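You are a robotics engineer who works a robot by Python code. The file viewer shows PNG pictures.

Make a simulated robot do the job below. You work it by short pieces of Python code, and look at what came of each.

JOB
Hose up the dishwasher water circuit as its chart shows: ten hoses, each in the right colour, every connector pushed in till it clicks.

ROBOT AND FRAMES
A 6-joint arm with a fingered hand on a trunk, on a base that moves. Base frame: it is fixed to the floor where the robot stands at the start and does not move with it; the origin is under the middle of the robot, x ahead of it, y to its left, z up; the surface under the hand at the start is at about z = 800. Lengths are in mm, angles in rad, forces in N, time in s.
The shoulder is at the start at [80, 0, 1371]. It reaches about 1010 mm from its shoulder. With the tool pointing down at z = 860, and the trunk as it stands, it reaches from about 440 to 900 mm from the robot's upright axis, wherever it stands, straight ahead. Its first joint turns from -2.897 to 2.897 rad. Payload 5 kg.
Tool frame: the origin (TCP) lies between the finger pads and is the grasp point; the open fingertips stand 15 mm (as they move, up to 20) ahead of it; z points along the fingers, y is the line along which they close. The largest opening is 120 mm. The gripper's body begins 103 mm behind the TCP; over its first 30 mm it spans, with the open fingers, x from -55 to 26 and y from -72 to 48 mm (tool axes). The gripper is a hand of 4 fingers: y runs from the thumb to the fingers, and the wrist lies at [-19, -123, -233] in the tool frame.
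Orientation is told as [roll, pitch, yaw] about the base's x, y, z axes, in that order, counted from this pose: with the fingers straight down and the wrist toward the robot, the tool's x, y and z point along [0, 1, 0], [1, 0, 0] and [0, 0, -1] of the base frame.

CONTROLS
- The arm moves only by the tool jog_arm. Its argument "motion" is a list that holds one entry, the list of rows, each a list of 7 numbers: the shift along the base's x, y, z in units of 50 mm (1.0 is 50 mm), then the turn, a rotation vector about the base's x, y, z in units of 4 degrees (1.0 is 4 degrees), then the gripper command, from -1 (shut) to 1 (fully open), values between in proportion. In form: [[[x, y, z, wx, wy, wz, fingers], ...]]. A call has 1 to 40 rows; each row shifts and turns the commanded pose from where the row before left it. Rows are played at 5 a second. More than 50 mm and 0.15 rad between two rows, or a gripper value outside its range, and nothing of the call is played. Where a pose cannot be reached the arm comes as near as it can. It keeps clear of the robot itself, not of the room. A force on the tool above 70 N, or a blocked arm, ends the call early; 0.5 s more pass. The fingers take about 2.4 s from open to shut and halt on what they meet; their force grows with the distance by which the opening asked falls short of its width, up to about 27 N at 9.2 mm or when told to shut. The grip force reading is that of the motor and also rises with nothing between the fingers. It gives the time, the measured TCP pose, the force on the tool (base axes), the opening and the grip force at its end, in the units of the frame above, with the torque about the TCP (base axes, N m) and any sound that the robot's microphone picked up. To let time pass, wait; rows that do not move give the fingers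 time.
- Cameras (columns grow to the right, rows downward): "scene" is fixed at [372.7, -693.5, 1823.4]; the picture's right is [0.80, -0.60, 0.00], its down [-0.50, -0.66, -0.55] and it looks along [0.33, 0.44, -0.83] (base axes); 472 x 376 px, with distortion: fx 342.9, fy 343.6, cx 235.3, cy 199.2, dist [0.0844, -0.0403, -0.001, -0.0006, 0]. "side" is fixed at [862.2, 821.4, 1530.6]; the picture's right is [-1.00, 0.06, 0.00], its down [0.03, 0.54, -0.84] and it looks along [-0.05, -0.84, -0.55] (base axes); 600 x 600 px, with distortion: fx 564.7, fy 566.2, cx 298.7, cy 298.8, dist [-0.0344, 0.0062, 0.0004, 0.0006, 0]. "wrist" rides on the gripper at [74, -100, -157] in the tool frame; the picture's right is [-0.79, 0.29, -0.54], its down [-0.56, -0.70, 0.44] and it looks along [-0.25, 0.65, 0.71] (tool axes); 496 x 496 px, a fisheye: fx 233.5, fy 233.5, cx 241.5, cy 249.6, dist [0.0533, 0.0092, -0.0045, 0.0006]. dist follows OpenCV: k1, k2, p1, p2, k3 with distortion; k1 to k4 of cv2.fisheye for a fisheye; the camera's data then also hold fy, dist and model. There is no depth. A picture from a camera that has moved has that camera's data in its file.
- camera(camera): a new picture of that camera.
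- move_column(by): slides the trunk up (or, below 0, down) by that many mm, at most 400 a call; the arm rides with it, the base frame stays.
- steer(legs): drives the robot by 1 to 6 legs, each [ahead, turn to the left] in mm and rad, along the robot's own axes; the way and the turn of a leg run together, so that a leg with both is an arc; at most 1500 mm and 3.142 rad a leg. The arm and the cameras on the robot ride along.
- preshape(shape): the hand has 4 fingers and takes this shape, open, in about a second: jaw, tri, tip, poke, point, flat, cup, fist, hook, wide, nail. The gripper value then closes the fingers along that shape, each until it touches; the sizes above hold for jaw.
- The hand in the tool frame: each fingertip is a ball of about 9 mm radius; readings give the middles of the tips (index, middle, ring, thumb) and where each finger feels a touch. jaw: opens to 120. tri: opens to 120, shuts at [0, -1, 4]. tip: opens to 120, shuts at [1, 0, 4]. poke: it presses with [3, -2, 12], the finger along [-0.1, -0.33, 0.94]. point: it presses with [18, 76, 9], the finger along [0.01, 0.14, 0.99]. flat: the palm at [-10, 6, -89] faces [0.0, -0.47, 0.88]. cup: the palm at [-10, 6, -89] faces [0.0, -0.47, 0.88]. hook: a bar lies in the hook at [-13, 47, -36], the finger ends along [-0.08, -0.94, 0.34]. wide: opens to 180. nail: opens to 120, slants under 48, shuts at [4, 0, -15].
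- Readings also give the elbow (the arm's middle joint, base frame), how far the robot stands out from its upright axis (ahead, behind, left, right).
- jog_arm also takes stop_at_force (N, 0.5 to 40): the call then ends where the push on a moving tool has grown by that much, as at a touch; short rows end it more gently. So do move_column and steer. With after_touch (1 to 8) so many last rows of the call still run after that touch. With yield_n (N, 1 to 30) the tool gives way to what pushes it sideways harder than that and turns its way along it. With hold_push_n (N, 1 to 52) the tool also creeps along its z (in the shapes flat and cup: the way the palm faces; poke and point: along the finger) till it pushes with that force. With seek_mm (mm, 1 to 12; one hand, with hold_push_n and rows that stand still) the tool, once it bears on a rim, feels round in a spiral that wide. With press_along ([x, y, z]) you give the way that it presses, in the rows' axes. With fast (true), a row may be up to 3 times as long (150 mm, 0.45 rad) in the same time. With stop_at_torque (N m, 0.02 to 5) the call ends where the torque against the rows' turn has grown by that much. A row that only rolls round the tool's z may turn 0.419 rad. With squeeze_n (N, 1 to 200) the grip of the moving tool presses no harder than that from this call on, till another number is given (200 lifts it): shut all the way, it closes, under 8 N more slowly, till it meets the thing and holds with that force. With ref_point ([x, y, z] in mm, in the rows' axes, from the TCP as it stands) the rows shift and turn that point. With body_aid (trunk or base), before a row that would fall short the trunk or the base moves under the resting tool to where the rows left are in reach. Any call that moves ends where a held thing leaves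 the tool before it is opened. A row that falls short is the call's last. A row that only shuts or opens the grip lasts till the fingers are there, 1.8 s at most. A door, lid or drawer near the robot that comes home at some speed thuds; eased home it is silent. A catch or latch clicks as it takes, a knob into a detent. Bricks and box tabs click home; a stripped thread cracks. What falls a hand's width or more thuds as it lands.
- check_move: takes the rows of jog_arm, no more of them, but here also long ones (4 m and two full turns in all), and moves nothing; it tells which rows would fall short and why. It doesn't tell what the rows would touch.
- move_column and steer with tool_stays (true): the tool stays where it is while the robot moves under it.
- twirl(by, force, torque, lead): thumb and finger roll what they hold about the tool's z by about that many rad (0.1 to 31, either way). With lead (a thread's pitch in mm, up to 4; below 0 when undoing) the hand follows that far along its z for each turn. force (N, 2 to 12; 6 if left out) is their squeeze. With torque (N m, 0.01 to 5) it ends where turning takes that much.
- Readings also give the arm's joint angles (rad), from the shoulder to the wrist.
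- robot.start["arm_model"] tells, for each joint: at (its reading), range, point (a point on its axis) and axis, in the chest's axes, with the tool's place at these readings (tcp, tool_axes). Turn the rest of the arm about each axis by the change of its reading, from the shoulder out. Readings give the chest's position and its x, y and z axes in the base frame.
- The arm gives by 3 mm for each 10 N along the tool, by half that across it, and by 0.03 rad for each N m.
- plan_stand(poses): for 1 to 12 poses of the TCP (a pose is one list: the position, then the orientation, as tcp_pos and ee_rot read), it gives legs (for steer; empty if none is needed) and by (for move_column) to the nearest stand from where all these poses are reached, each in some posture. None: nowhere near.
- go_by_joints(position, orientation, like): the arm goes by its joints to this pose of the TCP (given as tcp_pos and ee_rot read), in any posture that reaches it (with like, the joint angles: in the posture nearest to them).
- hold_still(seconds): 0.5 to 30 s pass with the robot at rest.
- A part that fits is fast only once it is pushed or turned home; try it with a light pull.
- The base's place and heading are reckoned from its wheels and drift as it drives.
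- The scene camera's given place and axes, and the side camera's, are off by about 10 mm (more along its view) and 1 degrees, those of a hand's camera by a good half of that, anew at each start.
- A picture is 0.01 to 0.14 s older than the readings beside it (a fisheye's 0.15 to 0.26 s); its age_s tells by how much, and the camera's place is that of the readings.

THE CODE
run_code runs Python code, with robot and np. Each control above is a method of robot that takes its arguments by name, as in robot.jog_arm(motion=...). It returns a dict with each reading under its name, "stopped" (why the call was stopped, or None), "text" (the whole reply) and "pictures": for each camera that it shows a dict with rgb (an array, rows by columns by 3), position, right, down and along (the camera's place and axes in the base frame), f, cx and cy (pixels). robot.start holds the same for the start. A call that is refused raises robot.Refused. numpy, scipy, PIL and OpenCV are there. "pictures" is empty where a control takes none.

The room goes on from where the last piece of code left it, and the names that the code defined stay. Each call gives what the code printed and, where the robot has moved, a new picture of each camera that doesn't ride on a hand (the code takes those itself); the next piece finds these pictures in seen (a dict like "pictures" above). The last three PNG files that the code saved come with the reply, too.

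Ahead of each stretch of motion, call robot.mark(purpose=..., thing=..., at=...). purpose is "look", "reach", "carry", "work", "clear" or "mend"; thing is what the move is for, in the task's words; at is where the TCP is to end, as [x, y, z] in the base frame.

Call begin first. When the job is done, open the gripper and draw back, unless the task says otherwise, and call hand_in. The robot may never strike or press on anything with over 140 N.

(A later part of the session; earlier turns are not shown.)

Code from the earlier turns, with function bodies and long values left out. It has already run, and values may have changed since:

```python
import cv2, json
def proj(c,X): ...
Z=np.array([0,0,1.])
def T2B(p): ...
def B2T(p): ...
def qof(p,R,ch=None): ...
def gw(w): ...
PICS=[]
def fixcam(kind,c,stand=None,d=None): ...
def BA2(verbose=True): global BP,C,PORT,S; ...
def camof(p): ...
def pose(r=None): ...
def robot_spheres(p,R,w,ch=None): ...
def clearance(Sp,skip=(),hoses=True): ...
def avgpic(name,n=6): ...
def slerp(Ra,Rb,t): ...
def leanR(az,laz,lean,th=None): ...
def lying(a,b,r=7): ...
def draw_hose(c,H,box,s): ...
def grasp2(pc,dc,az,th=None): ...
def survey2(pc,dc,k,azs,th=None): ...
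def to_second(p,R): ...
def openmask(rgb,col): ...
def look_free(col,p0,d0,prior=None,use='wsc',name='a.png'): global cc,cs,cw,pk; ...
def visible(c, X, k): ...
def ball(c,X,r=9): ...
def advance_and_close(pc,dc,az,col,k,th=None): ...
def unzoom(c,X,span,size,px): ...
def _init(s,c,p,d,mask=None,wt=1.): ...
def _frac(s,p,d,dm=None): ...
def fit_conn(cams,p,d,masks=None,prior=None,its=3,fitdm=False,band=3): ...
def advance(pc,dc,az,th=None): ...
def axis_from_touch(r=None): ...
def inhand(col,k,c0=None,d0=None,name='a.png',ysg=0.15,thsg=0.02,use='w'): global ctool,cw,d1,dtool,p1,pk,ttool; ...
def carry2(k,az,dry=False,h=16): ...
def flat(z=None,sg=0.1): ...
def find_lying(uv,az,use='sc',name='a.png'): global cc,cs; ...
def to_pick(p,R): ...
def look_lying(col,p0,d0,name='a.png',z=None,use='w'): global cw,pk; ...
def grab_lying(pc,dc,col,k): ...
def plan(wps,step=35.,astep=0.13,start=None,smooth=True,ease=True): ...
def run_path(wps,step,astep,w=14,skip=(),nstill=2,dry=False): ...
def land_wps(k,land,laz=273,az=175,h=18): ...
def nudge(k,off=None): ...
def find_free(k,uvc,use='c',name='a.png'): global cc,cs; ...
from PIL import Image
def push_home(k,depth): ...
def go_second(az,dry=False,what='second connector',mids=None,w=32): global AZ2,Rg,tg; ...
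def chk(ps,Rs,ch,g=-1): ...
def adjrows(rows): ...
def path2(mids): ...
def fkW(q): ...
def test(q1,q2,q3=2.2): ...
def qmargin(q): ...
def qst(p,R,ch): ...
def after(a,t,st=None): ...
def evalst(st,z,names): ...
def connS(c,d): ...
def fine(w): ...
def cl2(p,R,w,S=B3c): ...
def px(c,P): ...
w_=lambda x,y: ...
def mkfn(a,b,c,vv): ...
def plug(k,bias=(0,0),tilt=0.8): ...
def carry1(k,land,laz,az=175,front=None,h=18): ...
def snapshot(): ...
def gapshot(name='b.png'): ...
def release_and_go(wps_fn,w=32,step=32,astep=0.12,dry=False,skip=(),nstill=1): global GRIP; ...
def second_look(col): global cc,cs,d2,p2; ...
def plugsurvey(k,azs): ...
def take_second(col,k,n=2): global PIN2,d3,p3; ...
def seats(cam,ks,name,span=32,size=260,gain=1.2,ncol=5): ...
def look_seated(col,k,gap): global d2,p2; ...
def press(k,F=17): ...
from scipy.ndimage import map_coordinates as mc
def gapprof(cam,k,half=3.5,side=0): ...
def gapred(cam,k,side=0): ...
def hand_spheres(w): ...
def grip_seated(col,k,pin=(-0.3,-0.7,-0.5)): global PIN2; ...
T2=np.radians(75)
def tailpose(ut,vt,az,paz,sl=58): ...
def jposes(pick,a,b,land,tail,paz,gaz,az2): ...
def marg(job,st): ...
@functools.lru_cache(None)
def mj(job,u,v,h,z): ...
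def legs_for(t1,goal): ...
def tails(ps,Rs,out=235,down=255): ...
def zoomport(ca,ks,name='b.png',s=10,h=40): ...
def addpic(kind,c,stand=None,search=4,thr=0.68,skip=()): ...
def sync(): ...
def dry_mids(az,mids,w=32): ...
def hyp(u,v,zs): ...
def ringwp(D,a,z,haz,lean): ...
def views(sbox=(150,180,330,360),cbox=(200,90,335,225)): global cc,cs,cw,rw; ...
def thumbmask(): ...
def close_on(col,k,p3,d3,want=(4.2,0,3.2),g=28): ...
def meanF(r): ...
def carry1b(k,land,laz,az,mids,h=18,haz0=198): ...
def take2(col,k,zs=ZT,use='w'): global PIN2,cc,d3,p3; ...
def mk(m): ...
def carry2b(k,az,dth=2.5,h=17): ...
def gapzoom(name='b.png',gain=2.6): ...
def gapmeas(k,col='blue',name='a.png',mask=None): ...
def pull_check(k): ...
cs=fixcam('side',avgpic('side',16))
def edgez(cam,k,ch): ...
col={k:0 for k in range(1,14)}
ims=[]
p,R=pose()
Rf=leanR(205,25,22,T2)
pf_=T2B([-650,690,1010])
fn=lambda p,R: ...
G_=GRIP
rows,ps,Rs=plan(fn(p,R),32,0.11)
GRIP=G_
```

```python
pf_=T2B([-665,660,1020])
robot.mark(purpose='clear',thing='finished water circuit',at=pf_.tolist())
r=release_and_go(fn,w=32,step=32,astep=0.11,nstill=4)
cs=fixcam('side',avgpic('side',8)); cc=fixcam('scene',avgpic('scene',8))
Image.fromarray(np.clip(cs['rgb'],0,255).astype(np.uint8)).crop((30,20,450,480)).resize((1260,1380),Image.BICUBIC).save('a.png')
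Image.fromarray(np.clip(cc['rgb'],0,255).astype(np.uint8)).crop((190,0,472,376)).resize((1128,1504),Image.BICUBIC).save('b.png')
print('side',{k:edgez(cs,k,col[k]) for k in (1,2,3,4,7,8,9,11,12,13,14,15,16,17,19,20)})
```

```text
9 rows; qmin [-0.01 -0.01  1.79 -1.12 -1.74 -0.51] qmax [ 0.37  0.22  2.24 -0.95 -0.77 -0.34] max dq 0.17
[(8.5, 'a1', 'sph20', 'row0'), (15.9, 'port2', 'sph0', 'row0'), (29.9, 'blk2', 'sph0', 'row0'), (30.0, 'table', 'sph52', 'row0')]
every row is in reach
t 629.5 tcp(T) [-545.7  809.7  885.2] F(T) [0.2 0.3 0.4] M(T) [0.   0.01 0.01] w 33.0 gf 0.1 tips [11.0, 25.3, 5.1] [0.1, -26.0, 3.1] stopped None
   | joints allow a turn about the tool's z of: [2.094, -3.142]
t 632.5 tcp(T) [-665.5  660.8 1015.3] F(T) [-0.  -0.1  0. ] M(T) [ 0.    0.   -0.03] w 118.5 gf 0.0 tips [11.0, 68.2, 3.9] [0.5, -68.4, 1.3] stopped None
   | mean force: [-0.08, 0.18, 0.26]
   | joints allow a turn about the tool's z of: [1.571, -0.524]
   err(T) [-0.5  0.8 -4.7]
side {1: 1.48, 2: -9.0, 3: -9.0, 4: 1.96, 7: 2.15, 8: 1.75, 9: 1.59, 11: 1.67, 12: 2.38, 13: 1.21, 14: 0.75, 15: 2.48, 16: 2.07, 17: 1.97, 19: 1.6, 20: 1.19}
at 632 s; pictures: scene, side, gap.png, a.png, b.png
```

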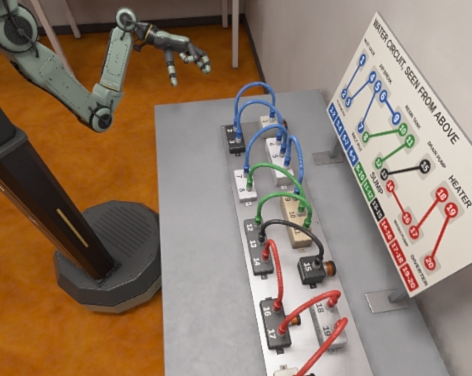

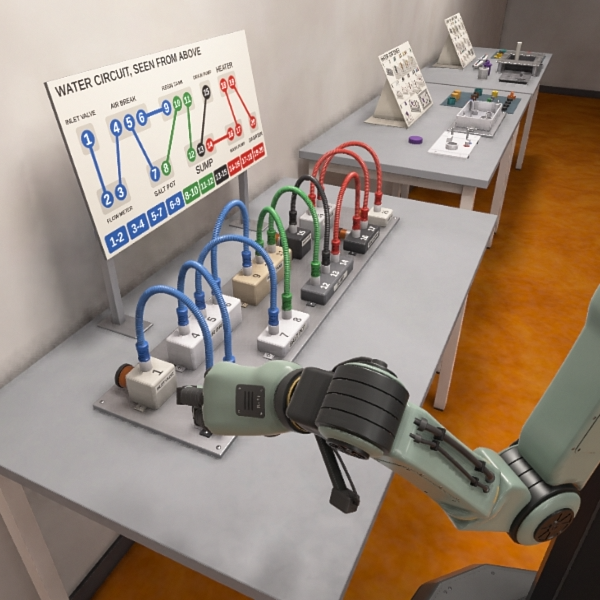

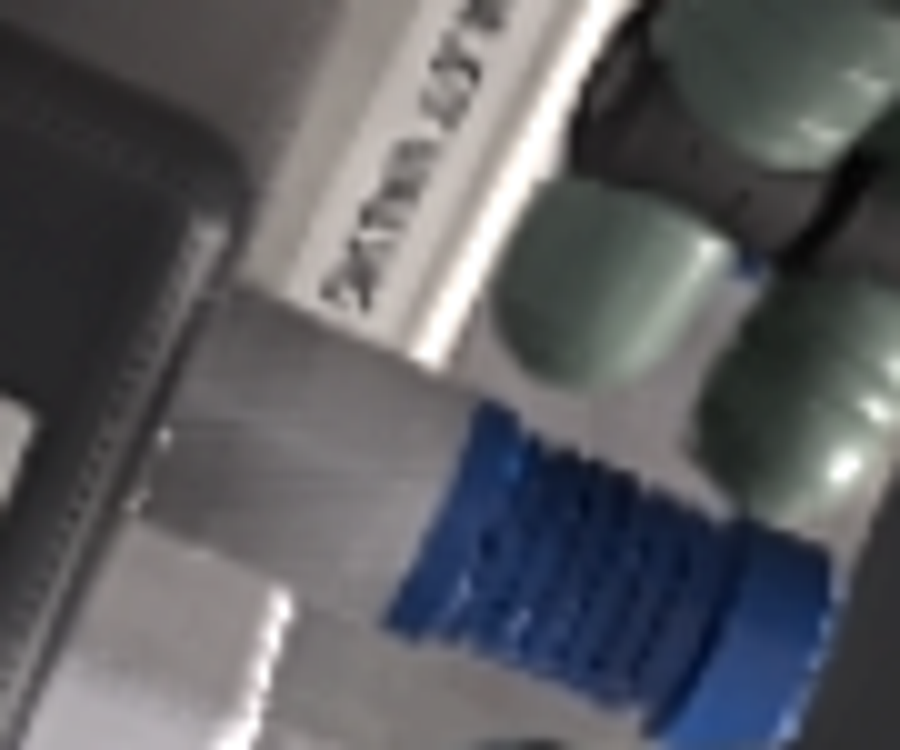

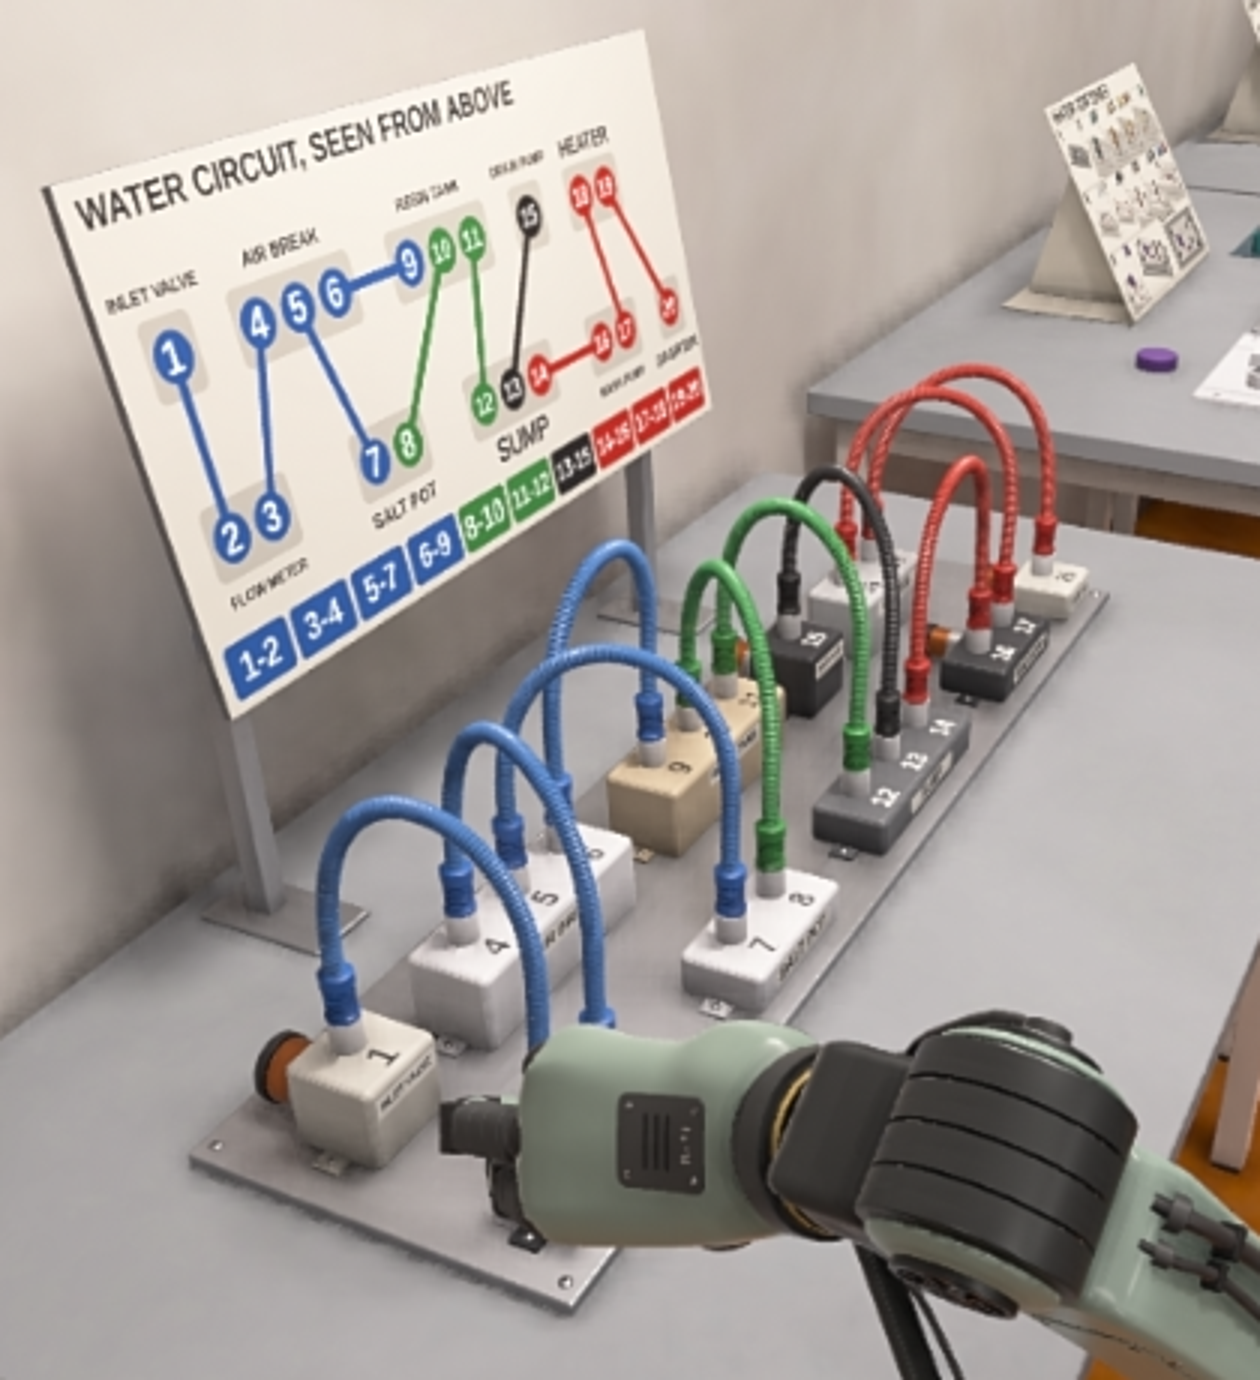

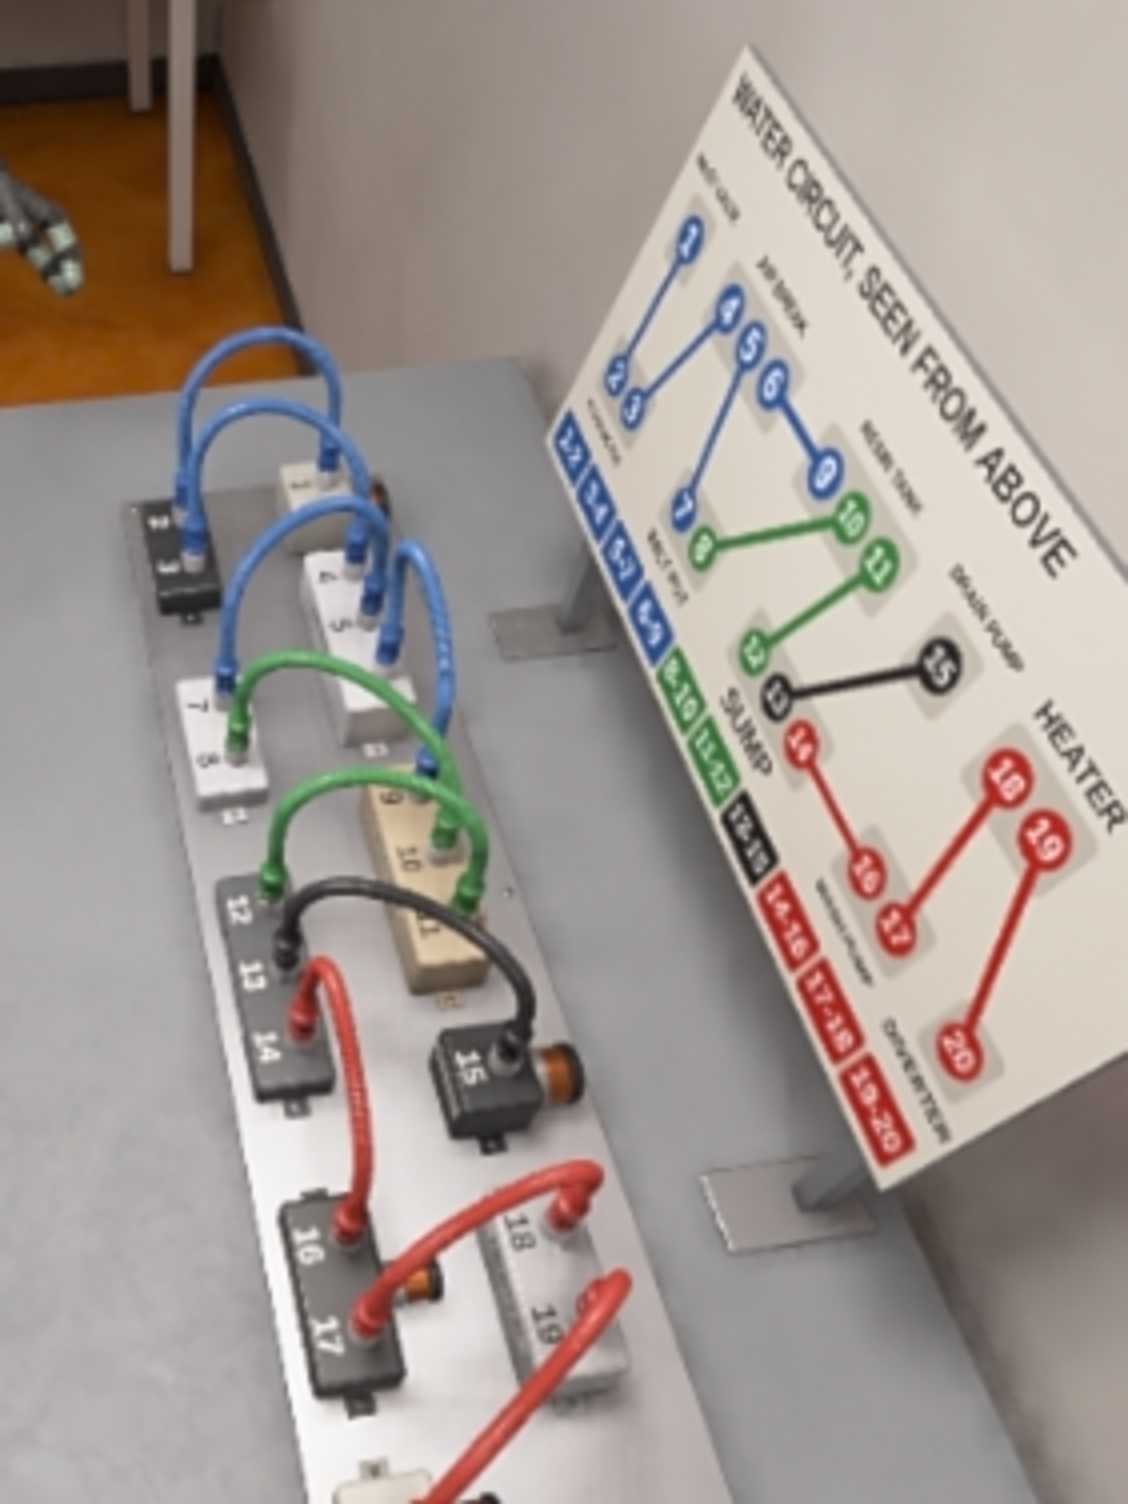

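```python
a=fixcam('wrist',avgpic('wrist',8)); seats(a,[1,2,3,4,5,6,7,8,9,10],'a.png'); print(clearance(robot_spheres(*pose(),120))[:3])
```

```text
[(150.1, 'a1', 10), (168.2, 'table', 66), (195.7, 'blk2', 0)]
at 632 s; pictures: a.png
```

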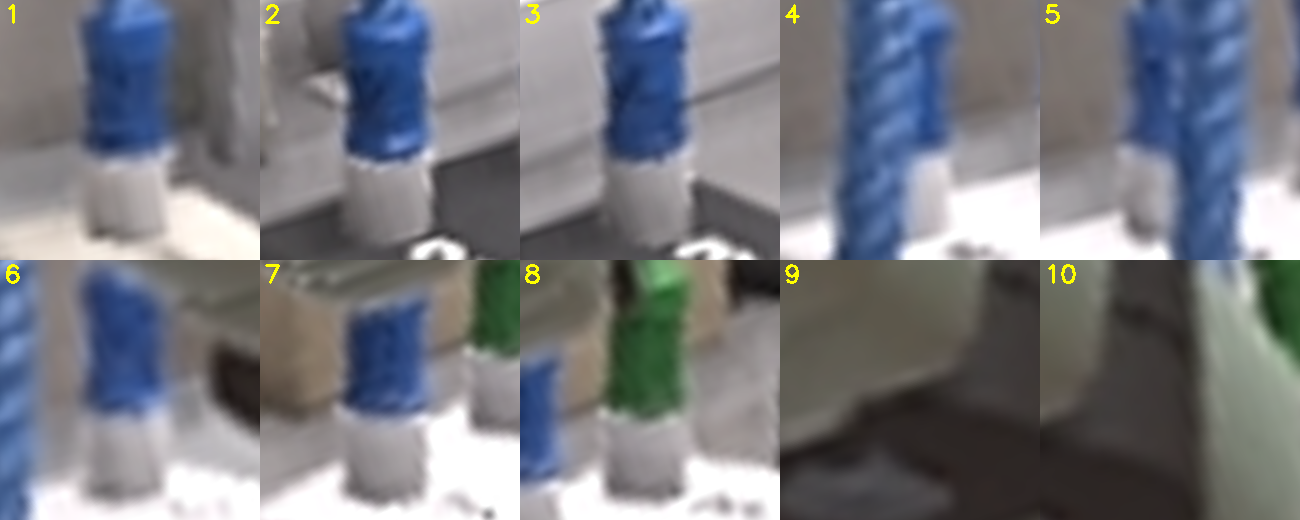

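Request:
hand_in()

```text
Handed in.
```

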